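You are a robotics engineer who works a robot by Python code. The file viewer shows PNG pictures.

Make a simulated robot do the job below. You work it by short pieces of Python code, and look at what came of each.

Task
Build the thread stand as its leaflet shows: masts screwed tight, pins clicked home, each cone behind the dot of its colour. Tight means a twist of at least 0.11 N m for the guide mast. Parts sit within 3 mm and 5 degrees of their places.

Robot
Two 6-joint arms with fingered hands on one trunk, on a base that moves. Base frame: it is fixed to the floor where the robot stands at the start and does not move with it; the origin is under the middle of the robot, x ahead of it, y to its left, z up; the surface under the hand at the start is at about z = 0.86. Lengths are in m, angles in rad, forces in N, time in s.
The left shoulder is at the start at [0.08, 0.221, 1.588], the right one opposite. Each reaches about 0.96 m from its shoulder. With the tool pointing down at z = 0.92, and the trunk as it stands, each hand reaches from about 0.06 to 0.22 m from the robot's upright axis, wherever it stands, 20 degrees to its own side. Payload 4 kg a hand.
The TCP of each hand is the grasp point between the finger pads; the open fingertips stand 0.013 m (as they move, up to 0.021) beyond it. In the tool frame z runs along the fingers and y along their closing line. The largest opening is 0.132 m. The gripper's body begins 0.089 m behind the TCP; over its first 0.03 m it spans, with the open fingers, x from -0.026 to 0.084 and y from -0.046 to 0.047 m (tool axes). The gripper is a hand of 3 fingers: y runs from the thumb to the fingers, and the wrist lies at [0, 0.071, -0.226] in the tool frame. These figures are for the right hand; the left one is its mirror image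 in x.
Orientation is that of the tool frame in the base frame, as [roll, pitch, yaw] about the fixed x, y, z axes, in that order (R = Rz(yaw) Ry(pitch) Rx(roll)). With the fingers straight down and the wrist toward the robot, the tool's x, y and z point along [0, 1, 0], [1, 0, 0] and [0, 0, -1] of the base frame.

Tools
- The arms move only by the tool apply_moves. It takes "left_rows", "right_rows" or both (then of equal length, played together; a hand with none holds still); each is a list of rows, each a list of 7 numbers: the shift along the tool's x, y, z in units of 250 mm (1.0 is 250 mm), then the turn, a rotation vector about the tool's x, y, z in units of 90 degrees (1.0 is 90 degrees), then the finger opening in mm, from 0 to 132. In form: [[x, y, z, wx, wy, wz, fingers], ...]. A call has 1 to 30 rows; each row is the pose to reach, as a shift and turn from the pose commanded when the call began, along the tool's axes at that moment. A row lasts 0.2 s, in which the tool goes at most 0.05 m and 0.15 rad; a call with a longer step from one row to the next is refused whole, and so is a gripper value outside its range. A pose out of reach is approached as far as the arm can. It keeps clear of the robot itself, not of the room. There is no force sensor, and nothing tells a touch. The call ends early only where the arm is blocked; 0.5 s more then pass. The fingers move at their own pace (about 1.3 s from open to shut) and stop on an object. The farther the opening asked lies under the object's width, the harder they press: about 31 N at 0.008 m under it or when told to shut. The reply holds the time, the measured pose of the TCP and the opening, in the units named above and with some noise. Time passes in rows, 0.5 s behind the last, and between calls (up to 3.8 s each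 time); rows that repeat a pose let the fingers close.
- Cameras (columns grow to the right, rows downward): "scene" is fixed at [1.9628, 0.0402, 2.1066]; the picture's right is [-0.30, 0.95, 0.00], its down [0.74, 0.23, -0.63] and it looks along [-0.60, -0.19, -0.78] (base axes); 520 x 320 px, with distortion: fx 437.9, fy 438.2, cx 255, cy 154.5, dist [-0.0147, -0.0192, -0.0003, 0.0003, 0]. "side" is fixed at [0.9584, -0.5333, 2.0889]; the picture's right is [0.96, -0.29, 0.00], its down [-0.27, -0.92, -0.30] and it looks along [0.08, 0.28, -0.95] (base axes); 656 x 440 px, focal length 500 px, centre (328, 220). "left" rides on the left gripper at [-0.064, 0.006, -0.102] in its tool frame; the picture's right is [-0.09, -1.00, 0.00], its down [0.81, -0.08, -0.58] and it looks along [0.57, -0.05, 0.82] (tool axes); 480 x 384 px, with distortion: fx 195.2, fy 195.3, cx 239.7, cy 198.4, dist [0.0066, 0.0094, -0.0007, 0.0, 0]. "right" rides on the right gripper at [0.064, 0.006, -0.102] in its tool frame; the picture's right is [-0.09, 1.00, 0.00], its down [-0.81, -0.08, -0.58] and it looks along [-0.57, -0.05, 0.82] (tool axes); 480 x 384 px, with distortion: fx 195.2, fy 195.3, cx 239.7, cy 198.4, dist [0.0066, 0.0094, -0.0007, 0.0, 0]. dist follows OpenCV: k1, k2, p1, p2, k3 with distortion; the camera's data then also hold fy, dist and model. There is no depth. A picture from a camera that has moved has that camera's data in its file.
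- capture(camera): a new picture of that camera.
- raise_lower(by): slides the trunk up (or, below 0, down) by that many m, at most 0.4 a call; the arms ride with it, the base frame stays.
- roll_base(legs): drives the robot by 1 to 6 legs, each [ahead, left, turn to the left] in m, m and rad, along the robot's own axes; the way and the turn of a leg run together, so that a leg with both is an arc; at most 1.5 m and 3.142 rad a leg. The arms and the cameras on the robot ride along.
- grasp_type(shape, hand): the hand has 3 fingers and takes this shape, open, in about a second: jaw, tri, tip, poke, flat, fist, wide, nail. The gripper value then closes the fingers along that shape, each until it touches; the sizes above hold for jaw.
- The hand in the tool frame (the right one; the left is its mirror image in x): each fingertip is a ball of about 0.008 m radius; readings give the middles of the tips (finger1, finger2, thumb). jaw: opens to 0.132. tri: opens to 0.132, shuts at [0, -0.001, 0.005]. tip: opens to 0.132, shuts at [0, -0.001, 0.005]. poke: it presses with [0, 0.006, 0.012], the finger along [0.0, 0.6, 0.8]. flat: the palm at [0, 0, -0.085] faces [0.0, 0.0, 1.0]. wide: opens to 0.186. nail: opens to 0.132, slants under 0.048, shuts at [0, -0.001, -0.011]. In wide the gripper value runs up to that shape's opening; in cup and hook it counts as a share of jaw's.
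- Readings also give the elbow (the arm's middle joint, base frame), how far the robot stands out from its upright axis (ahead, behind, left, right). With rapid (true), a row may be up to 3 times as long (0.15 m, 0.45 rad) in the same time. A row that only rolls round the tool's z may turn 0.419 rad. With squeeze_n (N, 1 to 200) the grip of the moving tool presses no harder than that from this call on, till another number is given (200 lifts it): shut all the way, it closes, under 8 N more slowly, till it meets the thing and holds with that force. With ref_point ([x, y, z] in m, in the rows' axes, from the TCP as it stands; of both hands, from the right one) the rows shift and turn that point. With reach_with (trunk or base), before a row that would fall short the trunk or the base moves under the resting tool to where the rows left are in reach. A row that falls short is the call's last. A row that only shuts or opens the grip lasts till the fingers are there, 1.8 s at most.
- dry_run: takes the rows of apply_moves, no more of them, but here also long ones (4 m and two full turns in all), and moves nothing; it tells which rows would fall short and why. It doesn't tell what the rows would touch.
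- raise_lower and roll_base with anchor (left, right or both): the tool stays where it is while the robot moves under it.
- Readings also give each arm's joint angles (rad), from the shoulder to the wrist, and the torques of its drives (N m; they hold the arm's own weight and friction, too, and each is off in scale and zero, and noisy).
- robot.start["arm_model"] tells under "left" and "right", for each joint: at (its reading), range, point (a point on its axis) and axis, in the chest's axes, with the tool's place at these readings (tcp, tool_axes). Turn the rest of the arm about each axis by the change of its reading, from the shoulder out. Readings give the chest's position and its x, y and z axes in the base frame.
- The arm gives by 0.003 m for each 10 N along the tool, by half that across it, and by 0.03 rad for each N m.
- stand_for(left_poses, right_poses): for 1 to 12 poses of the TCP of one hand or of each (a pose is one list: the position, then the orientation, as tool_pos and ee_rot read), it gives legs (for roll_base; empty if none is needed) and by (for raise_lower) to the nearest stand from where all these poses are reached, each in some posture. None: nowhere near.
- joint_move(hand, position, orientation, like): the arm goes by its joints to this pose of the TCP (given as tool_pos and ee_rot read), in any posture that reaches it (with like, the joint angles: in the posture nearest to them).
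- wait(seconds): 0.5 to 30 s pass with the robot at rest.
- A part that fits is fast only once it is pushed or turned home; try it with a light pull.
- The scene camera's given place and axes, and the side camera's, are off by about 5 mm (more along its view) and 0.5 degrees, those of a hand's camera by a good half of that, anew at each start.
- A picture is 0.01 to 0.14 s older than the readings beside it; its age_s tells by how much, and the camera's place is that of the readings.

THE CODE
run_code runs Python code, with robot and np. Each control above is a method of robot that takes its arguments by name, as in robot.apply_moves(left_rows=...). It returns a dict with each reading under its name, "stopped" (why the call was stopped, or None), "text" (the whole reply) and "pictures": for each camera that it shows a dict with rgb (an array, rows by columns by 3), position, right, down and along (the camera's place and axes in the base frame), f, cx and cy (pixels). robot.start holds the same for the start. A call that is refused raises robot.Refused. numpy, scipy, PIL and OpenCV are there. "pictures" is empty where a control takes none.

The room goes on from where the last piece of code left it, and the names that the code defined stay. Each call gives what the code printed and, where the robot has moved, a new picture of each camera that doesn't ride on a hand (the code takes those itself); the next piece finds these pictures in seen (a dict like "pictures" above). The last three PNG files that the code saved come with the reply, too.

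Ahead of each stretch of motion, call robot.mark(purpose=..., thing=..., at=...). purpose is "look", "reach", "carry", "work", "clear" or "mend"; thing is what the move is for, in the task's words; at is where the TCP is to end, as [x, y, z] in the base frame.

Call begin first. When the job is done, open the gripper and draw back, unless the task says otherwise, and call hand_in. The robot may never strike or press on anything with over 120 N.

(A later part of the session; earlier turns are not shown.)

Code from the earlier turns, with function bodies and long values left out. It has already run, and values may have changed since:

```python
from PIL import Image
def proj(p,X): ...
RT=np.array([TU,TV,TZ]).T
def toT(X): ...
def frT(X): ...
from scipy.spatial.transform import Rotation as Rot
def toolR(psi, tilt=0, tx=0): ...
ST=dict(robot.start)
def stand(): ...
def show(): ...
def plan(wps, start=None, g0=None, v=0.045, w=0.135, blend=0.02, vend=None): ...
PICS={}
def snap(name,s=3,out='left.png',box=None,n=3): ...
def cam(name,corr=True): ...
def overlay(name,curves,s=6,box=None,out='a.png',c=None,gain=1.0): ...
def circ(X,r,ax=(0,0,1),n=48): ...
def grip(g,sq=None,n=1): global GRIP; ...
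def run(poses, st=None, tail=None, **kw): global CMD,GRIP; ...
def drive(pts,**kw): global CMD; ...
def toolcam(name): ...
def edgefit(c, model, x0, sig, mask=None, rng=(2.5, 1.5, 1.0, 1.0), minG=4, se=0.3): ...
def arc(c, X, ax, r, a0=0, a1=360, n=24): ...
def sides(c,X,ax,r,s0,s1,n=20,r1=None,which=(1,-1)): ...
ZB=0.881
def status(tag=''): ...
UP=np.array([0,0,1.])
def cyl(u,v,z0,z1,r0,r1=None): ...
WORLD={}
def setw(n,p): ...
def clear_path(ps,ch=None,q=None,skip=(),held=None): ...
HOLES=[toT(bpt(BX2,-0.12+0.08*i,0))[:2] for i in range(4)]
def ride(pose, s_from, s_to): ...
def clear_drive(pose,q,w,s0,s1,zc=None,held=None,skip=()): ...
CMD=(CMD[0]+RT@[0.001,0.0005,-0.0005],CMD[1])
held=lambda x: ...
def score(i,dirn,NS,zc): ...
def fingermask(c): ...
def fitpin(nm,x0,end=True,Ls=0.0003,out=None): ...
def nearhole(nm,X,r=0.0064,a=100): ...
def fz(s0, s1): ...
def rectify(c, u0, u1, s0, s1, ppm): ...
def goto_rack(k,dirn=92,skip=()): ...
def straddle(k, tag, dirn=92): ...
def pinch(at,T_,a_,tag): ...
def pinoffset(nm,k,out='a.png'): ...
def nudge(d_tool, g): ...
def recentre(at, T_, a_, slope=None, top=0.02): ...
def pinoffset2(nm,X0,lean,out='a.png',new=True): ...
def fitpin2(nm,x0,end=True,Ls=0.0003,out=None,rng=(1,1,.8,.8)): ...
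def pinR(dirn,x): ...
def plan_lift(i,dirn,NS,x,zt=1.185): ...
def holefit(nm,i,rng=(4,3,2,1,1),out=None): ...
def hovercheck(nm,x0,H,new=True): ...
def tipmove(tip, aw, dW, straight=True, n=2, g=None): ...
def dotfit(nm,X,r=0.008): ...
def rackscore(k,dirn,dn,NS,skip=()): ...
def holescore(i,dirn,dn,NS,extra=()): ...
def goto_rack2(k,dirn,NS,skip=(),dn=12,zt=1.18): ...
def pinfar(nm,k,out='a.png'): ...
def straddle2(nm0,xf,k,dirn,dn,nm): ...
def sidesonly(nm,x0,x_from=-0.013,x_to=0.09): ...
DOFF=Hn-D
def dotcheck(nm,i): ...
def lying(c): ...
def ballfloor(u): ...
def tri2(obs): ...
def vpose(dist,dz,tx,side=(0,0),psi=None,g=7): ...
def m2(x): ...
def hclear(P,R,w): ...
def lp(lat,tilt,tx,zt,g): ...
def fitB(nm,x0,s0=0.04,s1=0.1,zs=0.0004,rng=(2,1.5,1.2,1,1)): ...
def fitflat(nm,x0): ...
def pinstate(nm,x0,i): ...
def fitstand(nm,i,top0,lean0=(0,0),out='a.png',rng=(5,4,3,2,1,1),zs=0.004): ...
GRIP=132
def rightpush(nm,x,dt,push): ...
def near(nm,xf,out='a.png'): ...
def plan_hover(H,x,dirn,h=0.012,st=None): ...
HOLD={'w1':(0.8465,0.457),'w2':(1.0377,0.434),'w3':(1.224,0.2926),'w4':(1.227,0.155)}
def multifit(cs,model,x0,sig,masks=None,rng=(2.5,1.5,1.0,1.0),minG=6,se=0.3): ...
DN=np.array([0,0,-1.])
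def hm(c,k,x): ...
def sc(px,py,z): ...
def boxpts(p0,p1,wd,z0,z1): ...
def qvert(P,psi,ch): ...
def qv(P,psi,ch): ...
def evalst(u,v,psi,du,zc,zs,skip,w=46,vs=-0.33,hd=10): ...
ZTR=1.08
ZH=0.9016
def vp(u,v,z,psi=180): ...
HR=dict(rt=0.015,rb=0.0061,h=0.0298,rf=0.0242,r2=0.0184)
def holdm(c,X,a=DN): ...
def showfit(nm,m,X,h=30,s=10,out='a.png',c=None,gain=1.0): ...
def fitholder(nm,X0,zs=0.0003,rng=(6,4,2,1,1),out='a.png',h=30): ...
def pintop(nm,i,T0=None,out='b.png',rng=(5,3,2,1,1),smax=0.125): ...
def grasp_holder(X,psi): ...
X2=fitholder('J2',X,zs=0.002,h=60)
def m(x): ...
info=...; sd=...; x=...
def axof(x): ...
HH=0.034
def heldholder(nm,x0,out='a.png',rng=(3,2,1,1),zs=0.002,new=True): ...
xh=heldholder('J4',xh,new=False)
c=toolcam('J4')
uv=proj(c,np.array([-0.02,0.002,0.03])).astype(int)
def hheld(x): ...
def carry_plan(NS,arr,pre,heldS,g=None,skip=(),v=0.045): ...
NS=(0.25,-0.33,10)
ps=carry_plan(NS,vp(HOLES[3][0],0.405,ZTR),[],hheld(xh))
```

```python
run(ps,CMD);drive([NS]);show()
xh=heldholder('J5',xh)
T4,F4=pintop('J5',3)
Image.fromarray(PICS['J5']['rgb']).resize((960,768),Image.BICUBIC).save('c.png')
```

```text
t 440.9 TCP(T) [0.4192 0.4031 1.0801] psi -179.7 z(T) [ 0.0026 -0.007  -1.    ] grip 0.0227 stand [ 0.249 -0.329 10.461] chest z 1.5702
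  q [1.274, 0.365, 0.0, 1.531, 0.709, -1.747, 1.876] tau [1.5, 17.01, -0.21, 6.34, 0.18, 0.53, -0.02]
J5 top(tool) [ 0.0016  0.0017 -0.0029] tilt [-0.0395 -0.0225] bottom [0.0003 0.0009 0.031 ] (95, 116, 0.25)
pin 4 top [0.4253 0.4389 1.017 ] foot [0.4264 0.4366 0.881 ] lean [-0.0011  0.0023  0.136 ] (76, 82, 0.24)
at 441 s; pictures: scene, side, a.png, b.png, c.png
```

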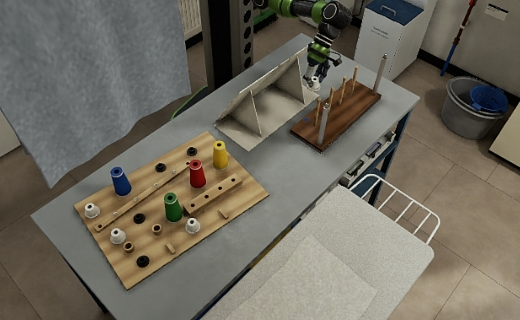

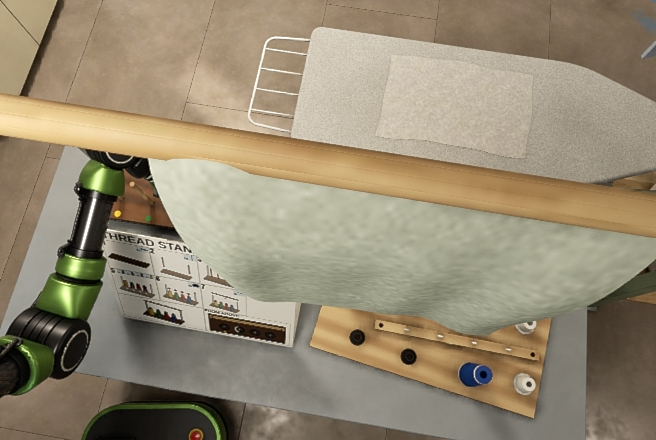

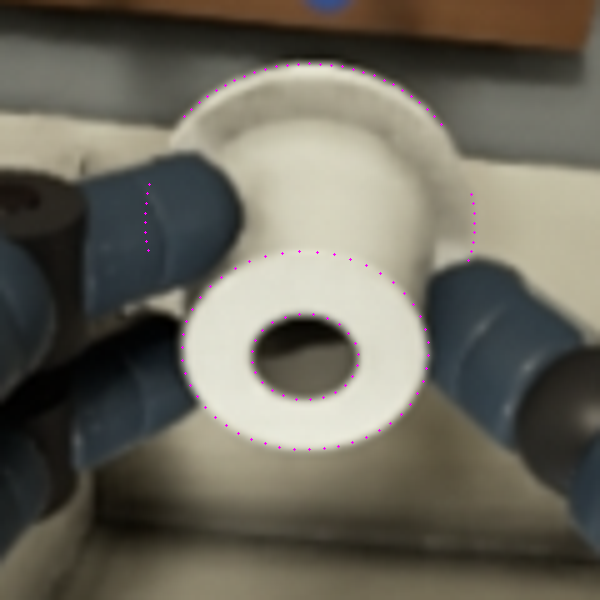

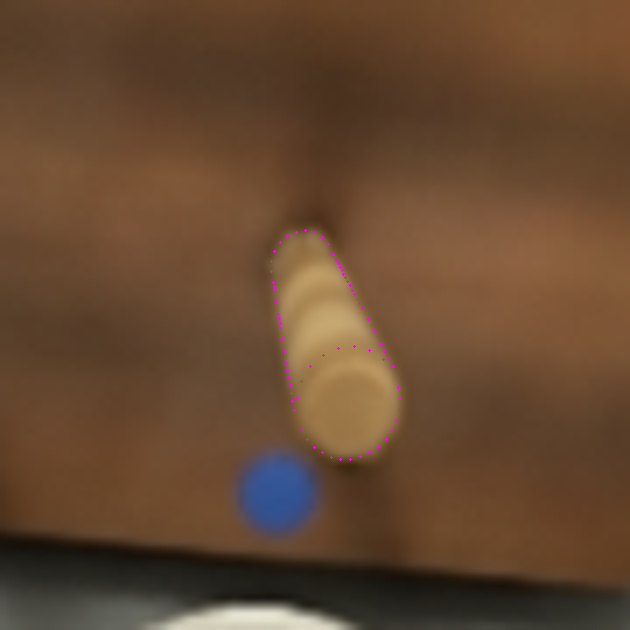

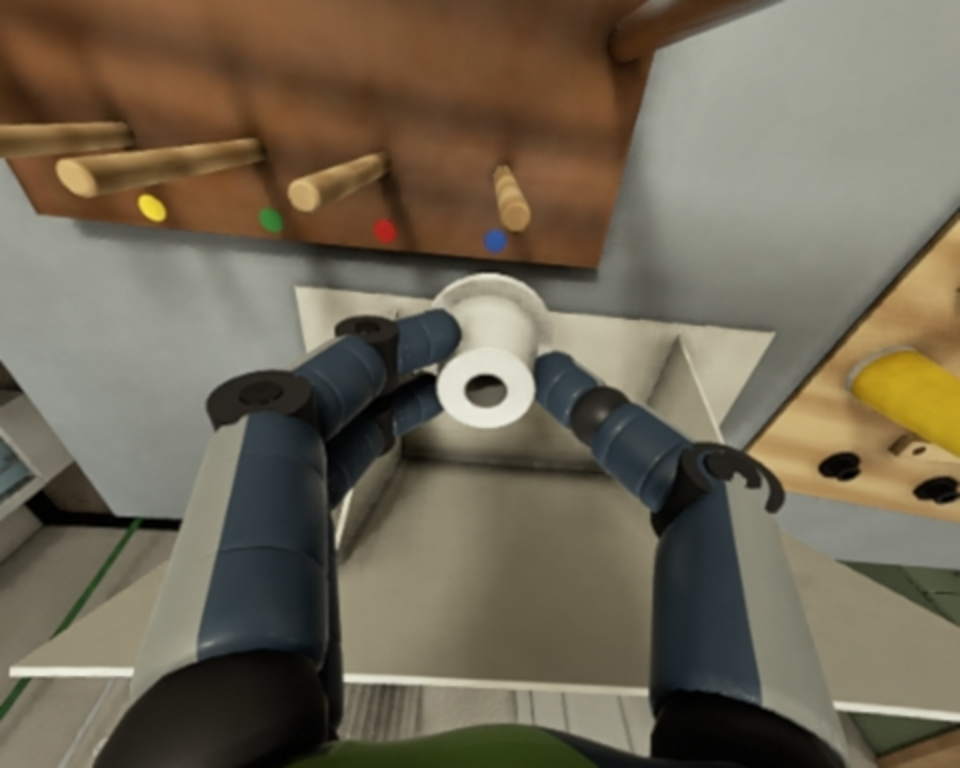

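```python
status()
T3,F3=pintop('J5',2,out=None)
def over(T,xh,h,axw=None,psi=180,L=None):
    L=HH if L is None else L;a=axof(xh);R=toolR(psi);axw=DN if axw is None else axw
    w=R@a;v=np.cross(w,axw);R=Rot.from_rotvec(v).as_matrix()@R
    return T-axw*h-R@(xh[:3]+a*L),R
ax4=(F4-T4)/np.linalg.norm(F4-T4);ax4=(ax4+DN)/2
P,R=over(T4,xh,0.005,ax4)
ps=plan([(P+0.018*UP,R,GRIP),(P,R,GRIP)],start=CMD,v=0.025,blend=0.008);print(clear_path(ps,held=hheld(xh))[0])
robot.mark(purpose="carry",thing="white cone seat",at=list(map(float,P)))
run(ps,CMD);status();FREE=dict(ST)
xh=heldholder('J6',xh);c=cam('J6');B=c['t']+c['R']@(xh[:3]+axof(xh)*HH);print('bottom',toT(B),'err',(T4-B)@RT,'axis',(c['R']@axof(xh))@RT)
T3b,F3b=pintop('J6',2,T3);print('shift by neighbour',(T3b-T3)@RT,(F3b-F3)@RT)
overlay('J6',[circ(F4,0.006),circ(T4,0.006)]+[a for a,_ in sides(c,T4,(F4-T4)/0.136,0.006,0,0.136,60)],12,(215,100,275,160),'c.png')
```

```text
psi -179.7 TCP [0.4192 0.4031 1.0801] lag mm [0. 0. 0.] rot lag [0. 0. 0.] tau [6.34, 0.18, 0.53, -0.02] w 0.0227 tips [[-11.5, 17.9, 4.5], [12.3, 21.7, 5.9], [0.4, -19.6, 4.3]]
pin 3 top [0.3449 0.4373 1.017 ] foot [0.3437 0.435  0.881 ] lean [0.0013 0.0023 0.136 ] (70, 82, 0.4)
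{'n': 4, 'err': 0.0, 'margin': 0.28, 'q4': 1.25, 'clear': (0.0041, 'q4'), 'at': 3}
 psi 179.7 TCP [0.4274 0.441  1.0527] lag mm [ 0.6  0.2 -0.3] rot lag [-0.0011  0.002  -0.0038] tau [6.57, 0.17, 0.42, -0.08] w 0.0227 tips [[-11.5, 17.9, 4.5], [12.3, 21.7, 5.9], [0.4, -19.6, 4.3]]
J6 top(tool) [ 0.0016  0.0017 -0.0028] tilt [-0.027  -0.0273] bottom [0.0007 0.0008 0.0311] (94, 116, 0.16)
bottom [0.4254 0.4387 1.0217] err [-0.0001  0.0002 -0.0047] axis [ 0.0069 -0.021  -0.9998]
pin 3 top [0.3452 0.4376 1.017 ] foot [0.3466 0.4367 0.881 ] lean [-0.0014  0.0009  0.136 ] (71, 82, 0.41)
shift by neighbour [0.0003 0.0003 0.    ] [0.0029 0.0017 0.    ]
at 442 s; pictures: scene, side, a.png, b.png, c.png
```

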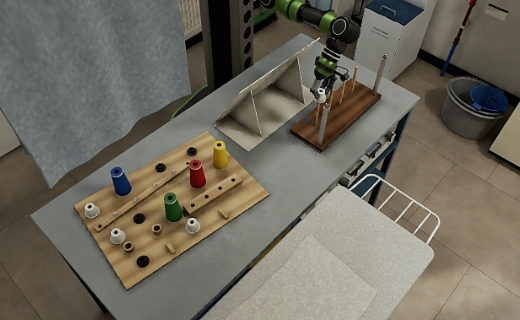

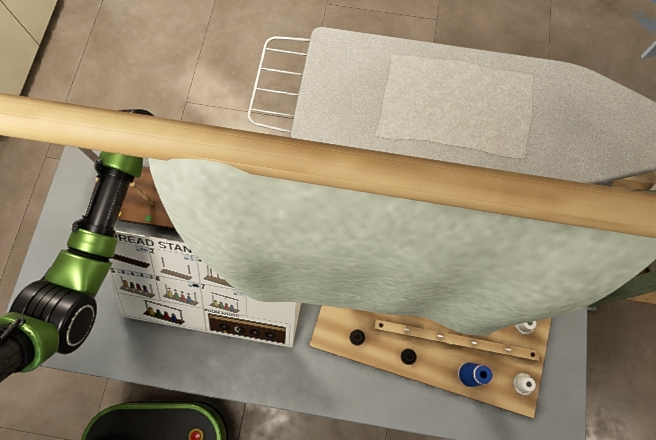

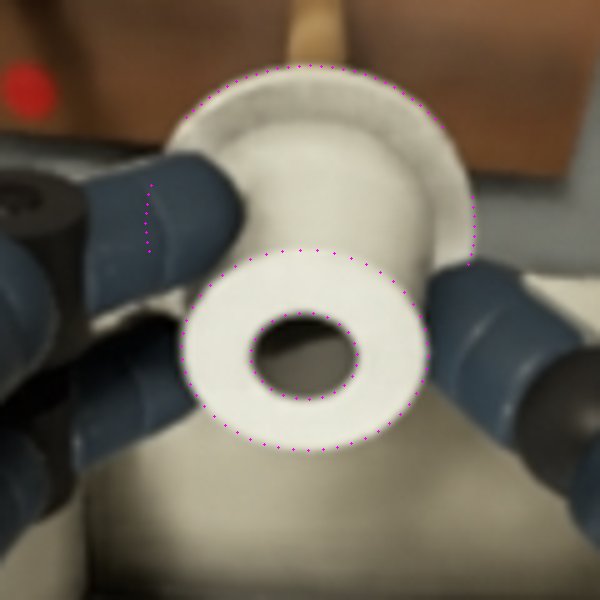

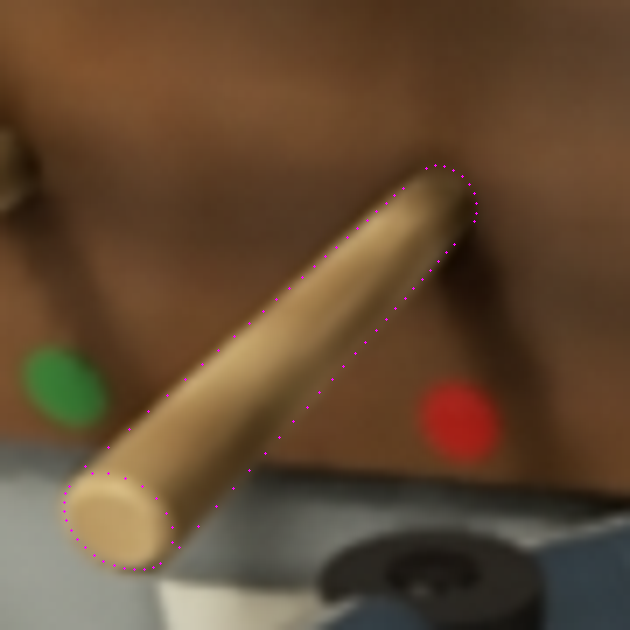

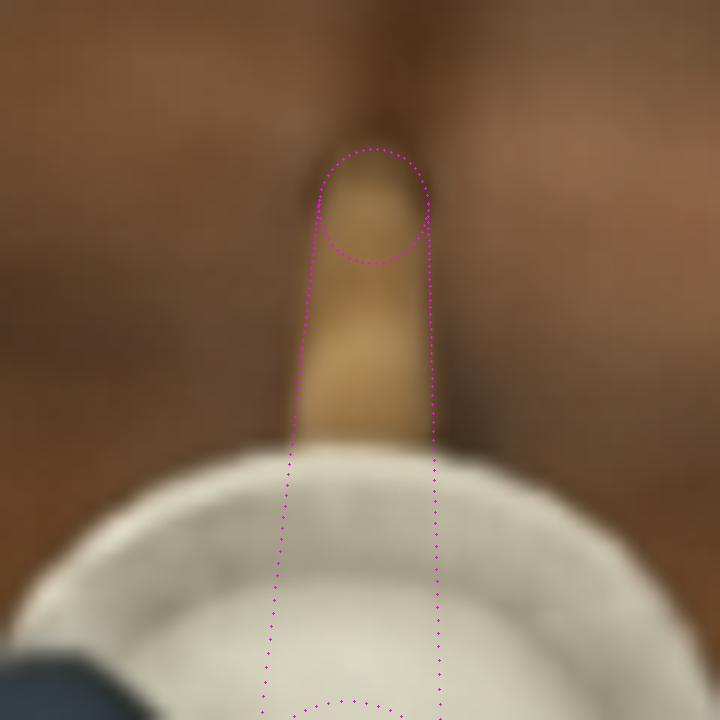

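```python
a4=(F4-T4)/np.linalg.norm(F4-T4)
run([(CMD[0]+a4*d,CMD[1],GRIP) for d in (0.004,0.008,0.013)],CMD);status()
xh=heldholder('J7',xh);c=cam('J7');B=c['t']+c['R']@(xh[:3]+axof(xh)*HH);print('bottom',toT(B),'Fz',fz(FREE,ST))
```

```text
psi 179.7 TCP [0.4277 0.4425 1.0398] lag mm [ 0.8  1.9 -0.2] rot lag [-0.0011  0.002  -0.0038] tau [6.39, 0.21, 0.52, -0.1] w 0.0227 tips [[-11.5, 17.9, 4.5], [12.3, 21.7, 5.9], [0.4, -19.6, 4.3]]
J7 top(tool) [ 0.0016  0.0017 -0.0028] tilt [-0.016  -0.0281] bottom [0.0011 0.0008 0.0312] (94, 116, 0.16)
bottom [0.4261 0.4393 1.0084] Fz -0.08370950704837203
at 443 s; pictures: scene, side, a.png
```

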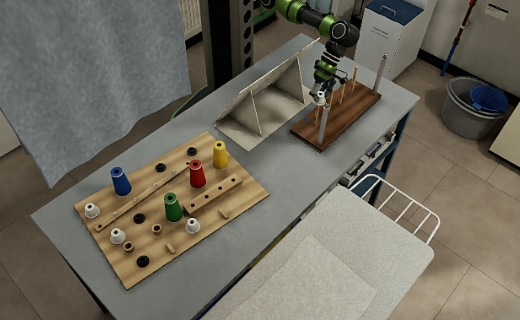

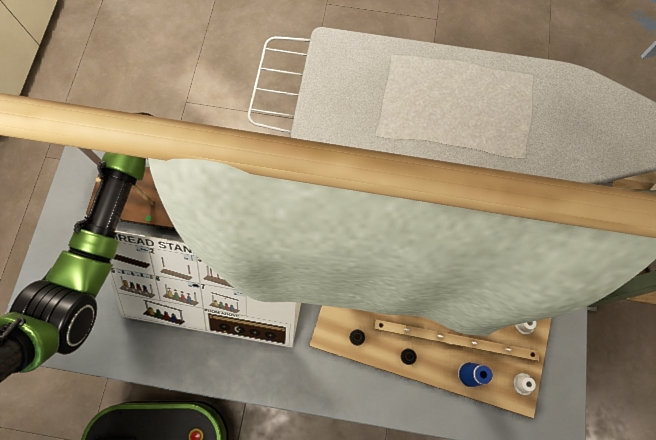

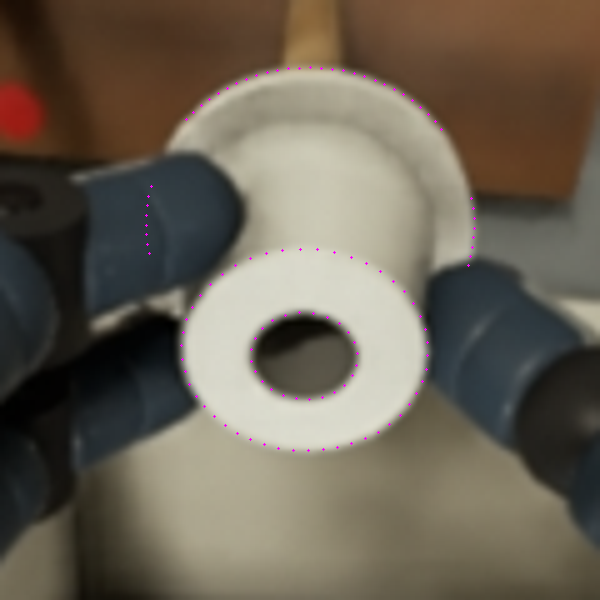

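```python
Bt=F4+(T4-F4)*(0.025/0.136)
d=Bt-B;print(d@RT)
ps=plan([(CMD[0]+d,CMD[1],GRIP)],start=CMD,v=0.018);print(clear_path(ps,skip=('q4',))[0],toT(ps[-1][0]))
run(ps,CMD);status()
xh2=heldholder('J8',xh);c=cam('J8');B=c['t']+c['R']@(xh2[:3]+axof(xh2)*HH);print('bottom',toT(B),'Fz',fz(FREE,ST))
Image.fromarray(PICS['J8']['rgb']).resize((960,768),Image.BICUBIC).save('c.png')
```

```text
[ 0.0001 -0.0022 -0.1024]
{'n': 7, 'err': 0.0, 'margin': 0.4, 'q4': 0.84, 'clear': (0.0244, 'q3'), 'at': 3} [0.427  0.4383 0.9376]
 psi 179.7 TCP [0.4276 0.4392 0.9381] lag mm [0.6 0.9 0.5] rot lag [-0.0011  0.002  -0.0038] tau [6.28, 0.21, 0.22, -0.13] w 0.0228 tips [[-11.5, 17.9, 4.5], [12.3, 21.7, 5.9], [0.4, -19.6, 4.3]]
J8 top(tool) [ 0.0016  0.0018 -0.0031] tilt [-0.0402 -0.0282] bottom [0.0003 0.0008 0.0309] (82, 116, 0.27)
bottom [0.426  0.4374 0.9073] Fz 0.25137869727141093
at 445 s; pictures: scene, side, a.png, c.png
```

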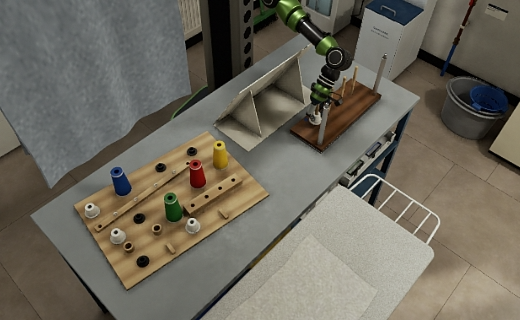

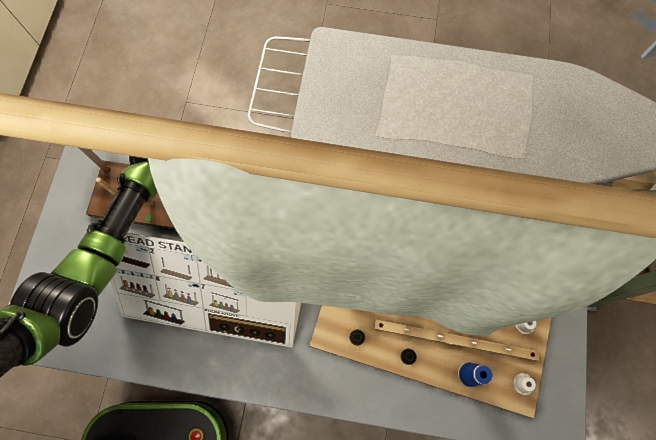

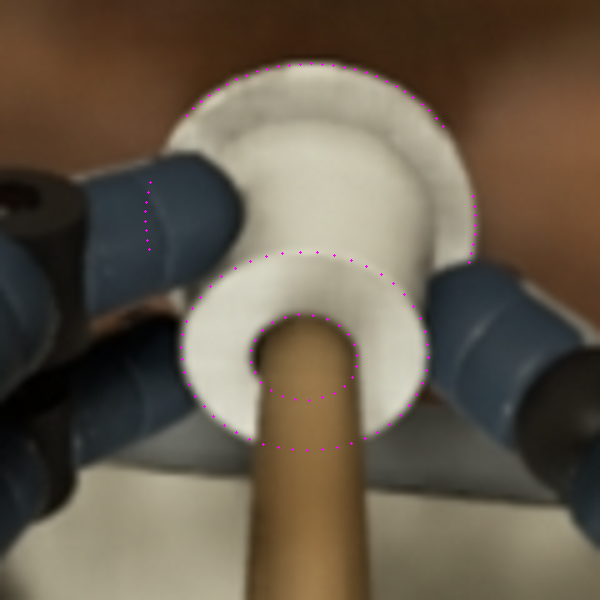

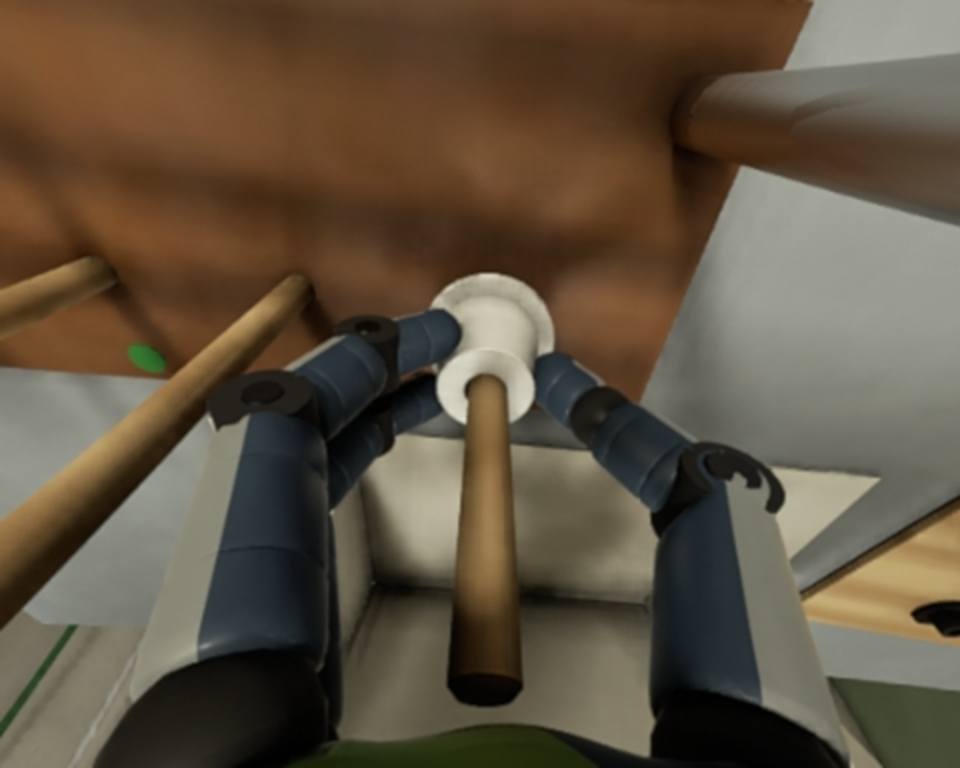

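```python
robot.mark(purpose="clear",thing="white cone seat",at=list(map(float,CMD[0])))
run([(CMD[0]-0.003*UP,CMD[1],GRIP)],CMD,tail=40);status();snap('J9',out=None)
def seated(nm,i,out='a.png'):
    c=cam(nm);m=lambda x:[arc(c,np.array(x),DN,HR['rt'],-140,140,40),arc(c,np.array(x)+DN*HR['h'],DN,HR['rf'],-100,100,28)]
    x,sd,info=edgefit(c,m,frT([*HOLES[i][:2],ZB+HH]),[.004,.004,.004],fingermask(c),rng=(4,3,2,1,1));print('holder top',toT(x),'height',round(x[2]-ZB,4),info)
    if out: showfit(nm,m(x),x,50,6,out)
    return x
seated('J9',3)
```

```text
psi 179.7 TCP [0.4271 0.4396 0.9358] lag mm [0.1 1.3 1.2] rot lag [-0.0011  0.002  -0.0038] tau [5.51, 0.18, 0.35, -0.11] w 0.0386 tips [[-11.8, 26.6, 5.3], [12.2, 27.4, 5.7], [0.1, -29.4, 4.3]]
holder top [0.4254 0.4382 0.9163] height 0.0353 (57, 68, 0.33)
at 446 s; pictures: scene, side, a.png
```

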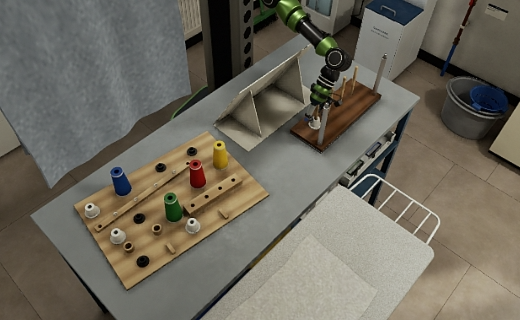

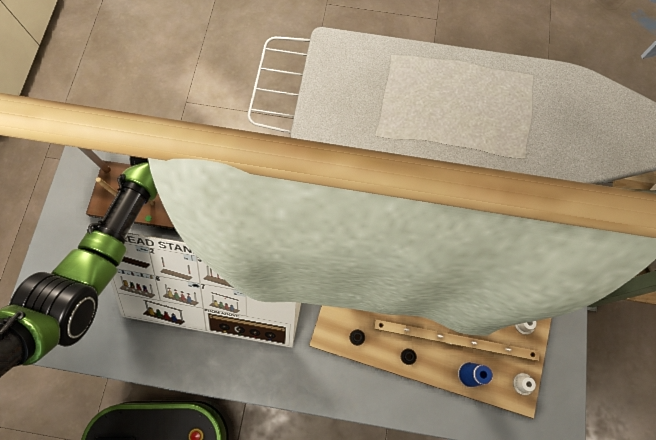

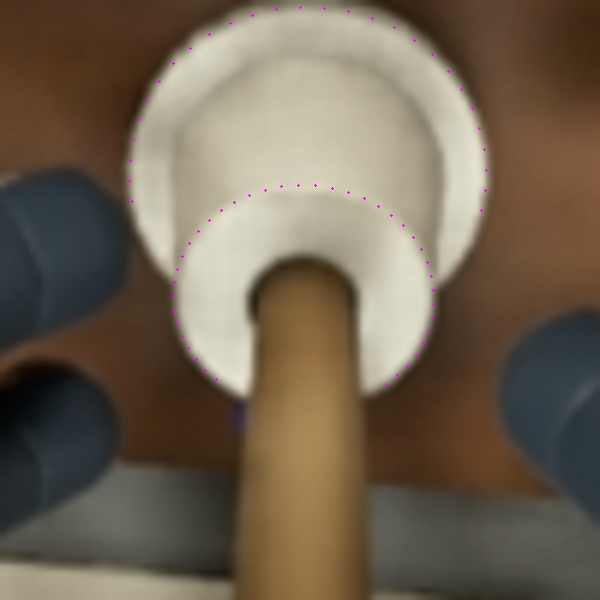

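```python
show();status();print('GRIP',GRIP)
setw('s4',np.vstack([cyl(*HOLES[3][:2],ZB,ZB+0.004,0.024),cyl(*HOLES[3][:2],ZB+0.004,ZB+HH,0.018,0.015)]))
def leave_plan(NS,arr,g,zup=1.045,skip=()):
    s0=stand();hov=ride(arr,NS,s0);p=CMD[0].copy();p[2]=max(zup,p[2]+0.01)
    ps=plan([(p,CMD[1],GRIP),(*hov,g)],start=CMD,blend=0.015)
    info,q=clear_path(ps,skip=skip);print(info,clear_drive(hov,q,g,s0,NS),'hov',toT(hov[0]));return ps
for k in ('w2','w3','w4'):
    u,v=HOLD[k]
    for psi in (165,180):
        print(k,psi,[evalst(u,v,psi,du,1.57,((0.899,0),(1.06,-0.02)),(k,)) for du in (0.18,0.25,0.33)])
NS=(0.85,-0.33,10)
ps=leave_plan(NS,vp(HOLD['w2'][0],0.425,1.06),46)
```

```text
t 446.3 TCP(T) [0.4271 0.4396 0.9358] psi 179.7 z(T) [-0.0208 -0.0489 -0.9986] grip 0.0386 stand [ 0.249 -0.329 10.461] chest z 1.5707
  q [1.262, 0.534, 0.0, 0.841, 0.695, -1.377, 1.571] tau [2.25, 19.83, -0.36, 5.51, 0.18, 0.35, -0.11]
 psi 179.7 TCP [0.4271 0.4396 0.9358] lag mm [0.1 1.3 1.2] rot lag [-0.0011  0.002  -0.0038] tau [5.51, 0.18, 0.35, -0.11] w 0.0386 tips [[-11.8, 26.6, 5.3], [12.2, 27.4, 5.7], [0.1, -29.4, 4.3]]
GRIP 40
w2 165 [('q4min 0.52 q6min -1.83 q1 1.27 q7 1.62', (0.0213, 'rack')), None, None]
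w2 180 [('q4min 0.72 q6min -1.68 q1 1.27 q7 1.83', (0.0129, 'rack')), ('q4min 0.59 q6min -1.58 q1 1.14 q7 1.92', (0.0129, 'rack')), None]
w3 165 [('q4min 1.34 q6min -1.90 q1 1.23 q7 1.75', (0.0279, 'sockB')), ('q4min 1.28 q6min -1.79 q1 1.07 q7 1.86', (0.0279, 'sockB')), ('q4min 1.14 q6min -1.67 q1 0.90 q7 1.97', (0.0279, 'sockB'))]
w3 180 [('q4min 1.40 q6min -1.74 q1 1.23 q7 1.95', (0.0351, 'c3')), ('q4min 1.34 q6min -1.64 q1 1.06 q7 2.07', (0.0351, 'c3')), ('q4min 1.22 q6min -1.52 q1 0.89 q7 2.19', (0.0351, 'c3'))]
w4 165 [('q4min 1.72 q6min -1.84 q1 1.15 q7 1.81', (0.0323, 'bar')), ('q4min 1.66 q6min -1.71 q1 0.92 q7 1.99', (0.0323, 'bar')), ('q4min 1.54 q6min -1.59 q1 0.72 q7 2.16', (0.0323, 'bar'))]
w4 180 [('q4min 1.75 q6min -1.66 q1 1.14 q7 2.00', (0.0398, 'bar')), ('q4min 1.70 q6min -1.54 q1 0.90 q7 2.21', (0.0398, 'bar')), ('q4min 1.59 q6min -1.45 q1 0.69 q7 2.39', (0.0398, 'bar'))]
{'n': 4, 'err': 0.0, 'margin': 0.35, 'q4': 0.94, 'clear': (0.0148, 'q4'), 'at': 0} (0.03, 'q4', np.float64(0.04)) hov [0.431  0.4276 1.06  ]
at 446 s; pictures: none, as the robot has not moved
```

```python
robot.mark(purpose="clear",thing="white cone seat",at=list(map(float,ps[-1][0])))
run(ps,CMD);snap('K0',out=None)
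robot.mark(purpose="reach",thing="white cone seat",at=list(map(float,frT([*HOLD['w2'],0.8996]))))
drive([NS]);show();snap('K1',out=None)
X=fitholder('K1',frT([*HOLD['w2'],ZH]))
pintop('K0',3)
P,R=grasp_holder(X,180)
ps=plan([(P+0.06*UP,R,46),(P,R,46)],start=CMD,blend=0.02);print(clear_path(ps,skip=('w2',)))
```

```text
t 452.3 TCP(T) [1.0376 0.4251 1.0611] psi 179.9 z(T) [-0.0036  0.     -1.    ] grip 0.0448 stand [ 0.852 -0.33   9.774] chest z 1.5701
  q [1.257, 0.426, 0.0, 1.382, 0.693, -1.663, 1.827] tau [2.58, 17.35, -0.67, 7.01, 0.31, 0.29, -0.09]
holder [1.0365 0.4323 0.9016] tool [-0.0084  0.0001  0.1589] [0.0001 0.0001 0.0003] (73, 76, 0.19)
pin 4 top [0.4262 0.4368 1.017 ] foot [0.4246 0.441  0.881 ] lean [ 0.0016 -0.0043  0.136 ] (73, 82, 0.35)
({'n': 5, 'err': 0.0, 'margin': 0.4, 'q4': 0.7, 'clear': (0.0115, 'rack'), 'at': 4}, array([ 1.2508,  0.5468,  0.    ,  0.7034,  0.7385, -1.234 ,  1.4671]))
at 452 s; pictures: scene, side, a.png, b.png
```

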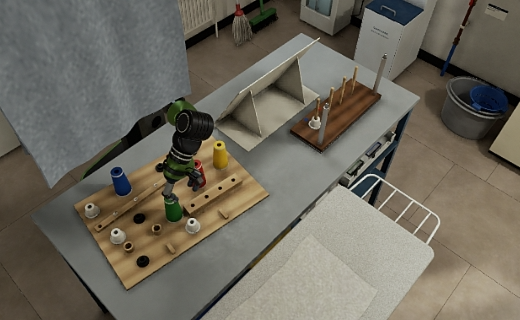

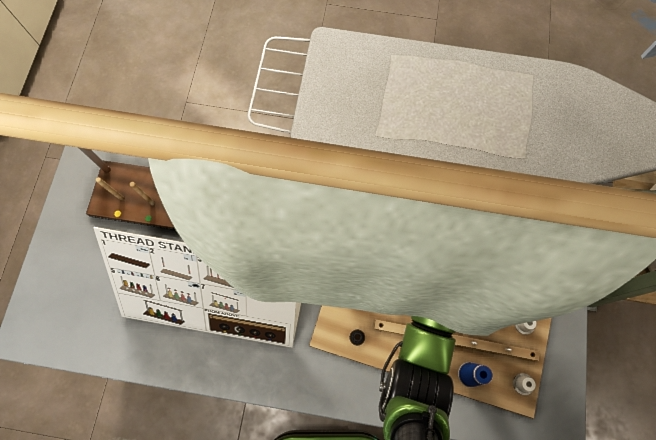

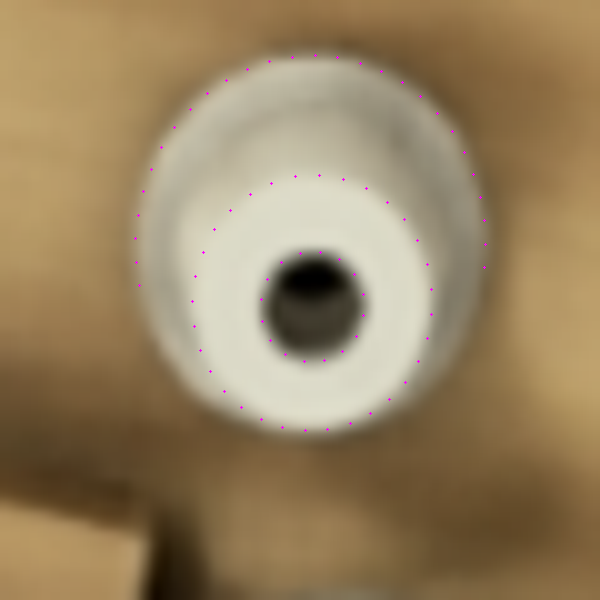

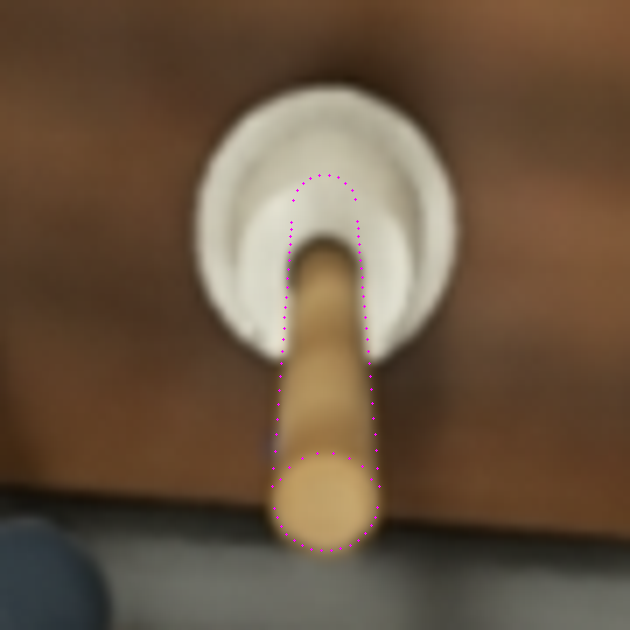

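```python
def take_holder(tag,X,ps,P):
    robot.mark(purpose="reach",thing="white cone seat",at=list(map(float,P)))
    run(ps,CMD);snap(tag+'a',out=None)
    X2=fitholder(tag+'a',X,zs=0.002,h=60,out=None);c=cam(tag+'a');t=(X2-c['t'])@c['R'];e=t-np.array([0,0.0016,-0.0025]);print('offset',e)
    assert abs(e).max()<0.006
    if abs(e).max()>0.0023: run([(CMD[0]+CMD[1]@e,CMD[1],GRIP)],CMD,tail=20,squeeze_n=8)
    else: grip(20,sq=8)
    status();x=heldholder(tag+'b',[0.0005,0.0018,-0.003,0,0]);return x
xh=take_holder('K2',X,ps,P)
WORLD.pop('w2',None)
NS=(0.17,-0.33,10)
ps=carry_plan(NS,vp(HOLES[2][0],0.407,ZTR),[(CMD[0]+0.11*UP,CMD[1],GRIP)],hheld(xh))
```

```text
holder [1.0363 0.4329 0.9021] tool [-0.0012  0.0016 -0.002 ] [0.     0.0001 0.0002] (72, 76, 0.27)
offset [-0.0012 -0.      0.0005]
 psi 180.0 TCP [1.0367 0.4312 0.9013] lag mm [-1.3 -1.1  1.7] rot lag [ 0.      0.0036 -0.0006] tau [5.73, 0.16, 0.2, -0.06] w 0.0257 tips [[-11.9, 20.5, 4.5], [11.9, 19.6, 5.0], [0.2, -20.9, 2.4]]
K2b top(tool) [-0.0012  0.0023 -0.0027] tilt [-0.0067 -0.0217] bottom [-0.0015  0.0016  0.0313] (89, 116, 0.36)
{'n': 6, 'err': 0.0, 'margin': 0.29, 'q4': 0.82, 'clear': (0.0155, 'rack'), 'at': 0} (0.0318, 'q3', np.float64(1.0)) hov [1.0309 0.4067 1.08  ]
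at 455 s; pictures: scene, side, a.png
```

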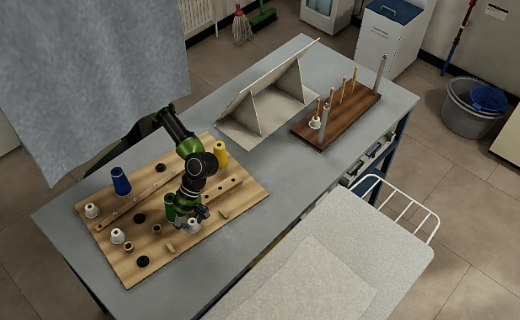

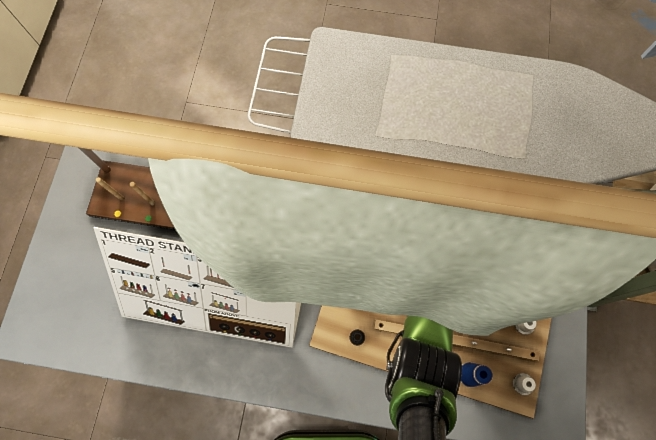

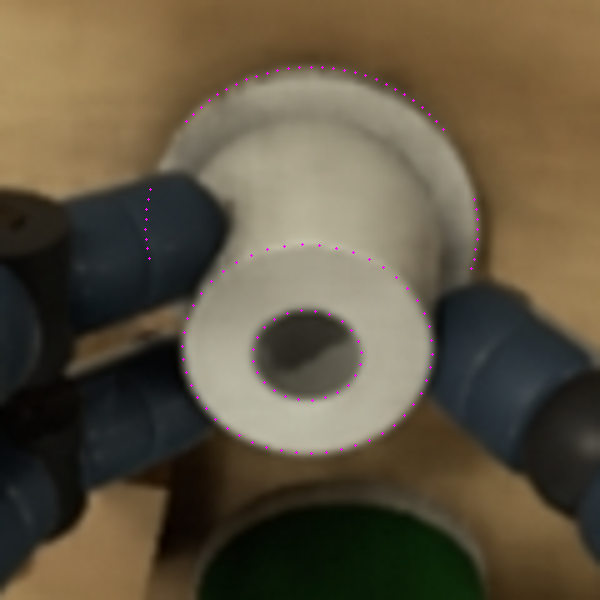

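```python
def carry_holder(tag,ps,NS,i,xh,nb):
    robot.mark(purpose="carry",thing="white cone seat",at=list(map(float,frT([*HOLES[i][:2],0.936]))))
    run(ps,CMD);x=heldholder(tag+'a',xh,out=None);status()
    assert abs(x[:3]-xh[:3]).max()<0.002 and abs(x[3:]).max()<0.12
    drive([NS]);show();x=heldholder(tag+'b',x)
    T,F=pintop(tag+'b',i);Tn,Fn=pintop(tag+'b',nb,out='c.png');return x,T,F,Tn
xh,T,F,Tn=carry_holder('K3',ps,NS,2,xh,1)
```

```text
K3a top(tool) [-0.0012  0.0021 -0.0022] tilt [-0.0135 -0.0207] bottom [-0.0017  0.0014  0.0318] (97, 116, 0.23)
 psi 180.0 TCP [1.0298 0.4057 1.0798] lag mm [-1.1 -1.  -0.2] rot lag [0.001  0.0036 0.0033] tau [6.62, 0.26, 0.45, -0.07] w 0.0257 tips [[-11.9, 20.5, 4.5], [11.6, 19.1, 4.8], [0.2, -20.9, 2.4]]
t 461.0 TCP(T) [0.3658 0.4064 1.0808] psi 179.3 z(T) [-0.0026 -0.001  -1.    ] grip 0.0257 stand [ 0.179 -0.334  9.316] chest z 1.5707
  q [1.264, 0.38, 0.0, 1.508, 0.7, -1.73, 1.873] tau [2.95, 17.32, -0.1, 7.25, 0.33, 0.32, -0.09]
K3b top(tool) [-0.0018  0.002  -0.0031] tilt [-0.0008 -0.0148] bottom [-0.0018  0.0015  0.0309] (93, 116, 0.25)
pin 3 top [0.3443 0.4381 1.017 ] foot [0.3443 0.4342 0.881 ] lean [-0.      0.0039  0.136 ] (77, 82, 0.39)
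pin 2 top [0.2629 0.4341 1.017 ] foot [0.2661 0.4357 0.881 ] lean [-0.0032 -0.0016  0.136 ] (75, 82, 0.29)
at 461 s; pictures: scene, side, a.png, b.png, c.png
```

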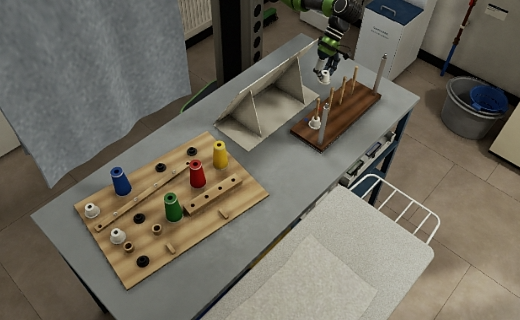

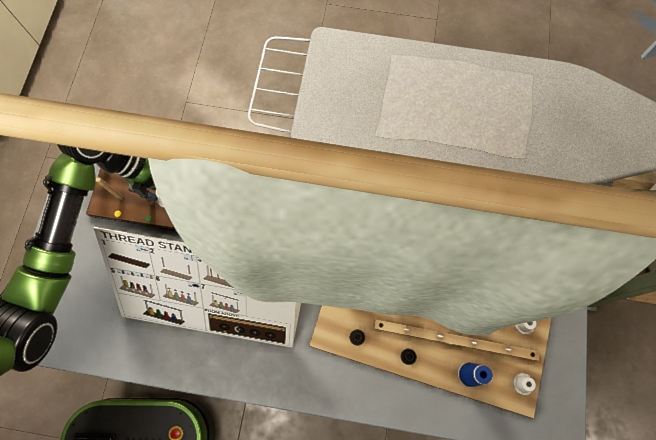

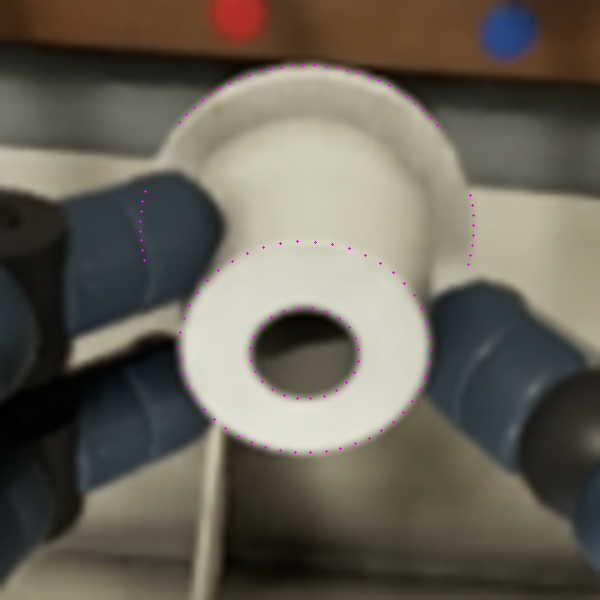

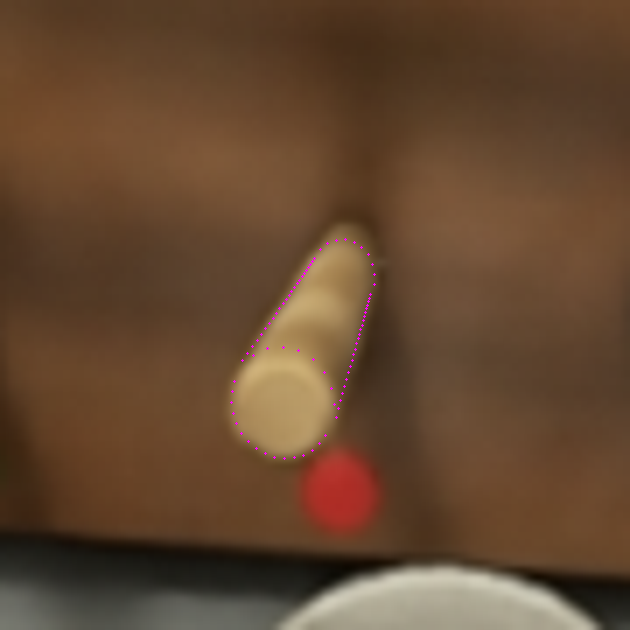

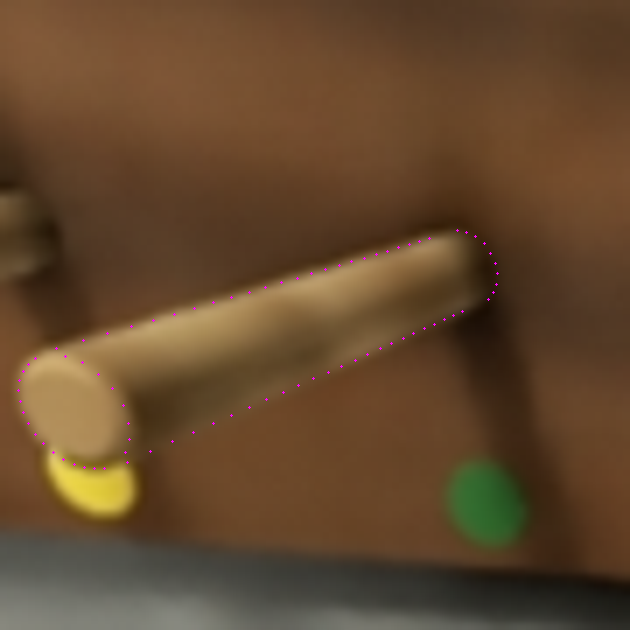

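```python
def footof(nm,i):
    D,r,info=dotfit(nm,frT([*HOLES[i][:2],ZB])-DOFF);print('foot from dot',toT(D+DOFF),round(r,4),info);return D+DOFF
def hover_holder(tag,T,F,xh,Tn,nb):
    global FREE
    a=(F-T)/np.linalg.norm(F-T);P,R=over(T,xh,0.005,(a+DN)/2)
    ps=plan([(P+0.016*UP,R,GRIP),(P,R,GRIP)],start=CMD,v=0.025,blend=0.008);info=clear_path(ps,held=hheld(xh))[0];assert info['clear'][0]>0.002,info
    run(ps,CMD);status();FREE=dict(ST);return recheck(tag,T,xh,Tn,nb)
def recheck(tag,T,xh,Tn,nb):
    x=heldholder(tag,xh);c=cam(tag);B=c['t']+c['R']@(x[:3]+axof(x)*HH)
    Tb,_=pintop(tag,nb,Tn,out=None);sh=(Tb-Tn)*0.6;e=T+sh-B;print('bottom',toT(B),'shift',(Tb-Tn)@RT,'err',e@RT,'axis',(c['R']@axof(x))@RT)
    return x,e,sh
def thread(tag,T,F,xh,e,depth=0.009):
    a=(F-T)/np.linalg.norm(F-T);lat=e*np.array([1,1,0]);lat=lat if np.linalg.norm(lat)>0.0004 else 0*lat;L=-e[2]+depth
    run([(CMD[0]+lat+a*d,CMD[1],GRIP) for d in (0.002,0.5*L,L)],CMD);status()
    x=heldholder(tag,xh);c=cam(tag);B=c['t']+c['R']@(x[:3]+axof(x)*HH);f=fz(FREE,ST);print('bottom',toT(B),'Fz %.1f'%f)
    return x,B,(abs(x[:3]-xh[:3]).max()<0.0015 and abs(x[3:]-xh[3:]).max()<0.05 and f<3.5 and B[2]<1.012)
def slide(tag,T,F,B,i):
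    Bt=F+(T-F)*(0.022/0.136);d=Bt-B;d[2]=0.9352-CMD[0][2]
    ps=plan([(CMD[0]+d,CMD[1],GRIP)],start=CMD,v=0.02);info=clear_path(ps,skip=('q%d'%(i+1),))[0];assert info['clear'][0]>0.012,info
    run(ps,CMD);status();print('Fz %.1f'%fz(FREE,ST))
    robot.mark(purpose="clear",thing="white cone seat",at=list(map(float,CMD[0])))
    grip(40);snap(tag,out=None);seated(tag,i)
    setw('s%d'%(i+1),np.vstack([cyl(*HOLES[i][:2],ZB,ZB+0.004,0.024),cyl(*HOLES[i][:2],ZB+0.004,ZB+HH,0.018,0.015)]))
F=footof('K3b',2)
xh,e,sh=hover_holder('K4',T,F,xh,Tn,1)
if np.linalg.norm(e[:2])<0.0013:
    xh,B,ok=thread('K5',T,F,xh,e);print(ok)
```

```text
foot from dot [0.3452 0.4367 0.881 ] 0.0076 (32, 32, 0.2)
 psi 179.8 TCP [0.3465 0.4344 1.0521] lag mm [ 0.3 -2.1 -0.8] rot lag [-0.002  -0.0007 -0.0036] tau [6.46, 0.18, 0.49, -0.04] w 0.0256 tips [[-11.9, 20.5, 4.5], [12.7, 20.2, 6.0], [0.2, -20.9, 2.4]]
K4 top(tool) [-0.0017  0.0021 -0.0031] tilt [-0.0125 -0.0239] bottom [-0.0022  0.0013  0.0309] (95, 116, 0.22)
pin 2 top [0.2633 0.4336 1.017 ] foot [0.2655 0.435  0.881 ] lean [-0.0022 -0.0013  0.136 ] (72, 82, 0.29)
bottom [0.3443 0.4358 1.0205] shift [ 0.0004 -0.0005  0.    ] err [ 0.0002  0.002  -0.0035] axis [ 0.0133  0.004  -0.9999]
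at 462 s; pictures: scene, side, a.png
```

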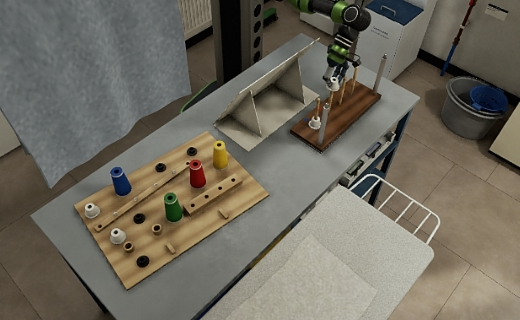

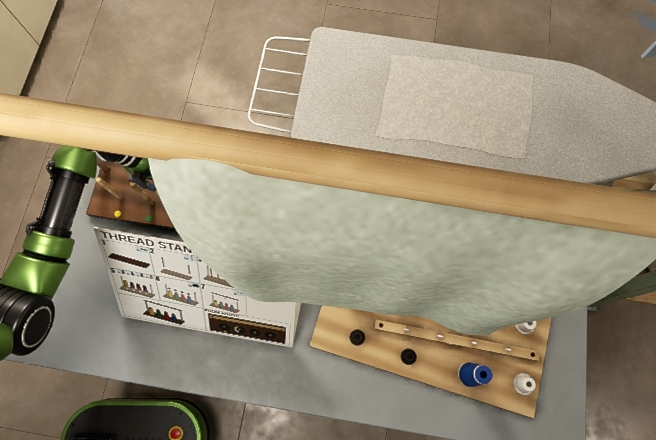

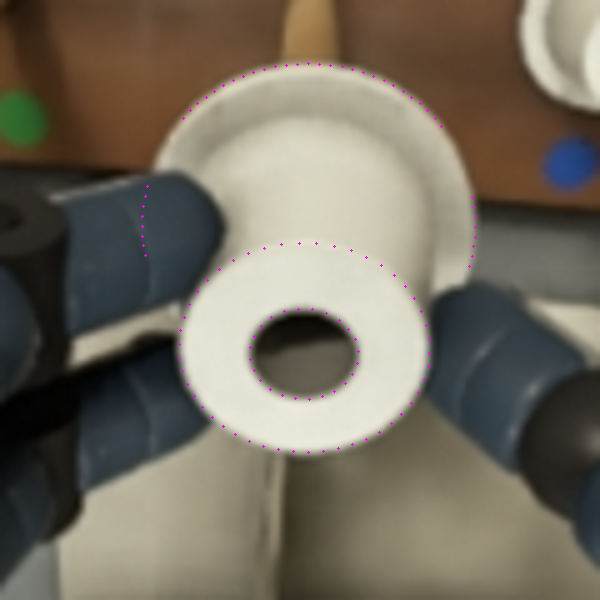

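```python
run([(CMD[0]+RT@np.array([0.0002,0.0015,-0.001]),CMD[1],GRIP)],CMD);status()
xh,e,sh=recheck('K4b',T,xh,Tn,1);FREE=dict(ST)
if np.linalg.norm(e[:2])<0.0011:
    xh,B,ok=thread('K5',T,F,xh,e*np.array([0,0,1]));print(ok)
```

```text
psi 179.8 TCP [0.3469 0.4368 1.0539] lag mm [ 0.6 -1.1  2. ] rot lag [-0.002  -0.0007 -0.0026] tau [6.43, 0.19, 0.29, -0.15] w 0.0256 tips [[-11.9, 20.5, 4.5], [12.7, 20.2, 6.0], [0.2, -20.9, 2.4]]
K4b top(tool) [-0.0018  0.0021 -0.0031] tilt [-0.0117 -0.0245] bottom [-0.0022  0.0013  0.0309] (95, 116, 0.24)
pin 2 top [0.263  0.4332 1.017 ] foot [0.2655 0.4345 0.881 ] lean [-0.0025 -0.0013  0.136 ] (77, 82, 0.39)
bottom [0.3443 0.4382 1.0216] shift [ 0.0001 -0.0009  0.    ] err [ 0.     -0.0006 -0.0046] axis [ 0.0147  0.0036 -0.9999]
 psi 179.8 TCP [0.347  0.437  1.0374] lag mm [ 0.5 -0.9 -0.9] rot lag [-0.003  -0.0007 -0.0036] tau [6.54, 0.17, 0.53, -0.13] w 0.0256 tips [[-11.9, 20.5, 4.5], [12.7, 20.2, 6.0], [0.2, -20.9, 2.4]]
K5 top(tool) [-0.0017  0.0021 -0.003 ] tilt [-0.0041 -0.0247] bottom [-0.0019  0.0013  0.031 ] (95, 116, 0.22)
bottom [0.3449 0.4383 1.0059] Fz -0.1
True
at 464 s; pictures: scene, side, a.png
```

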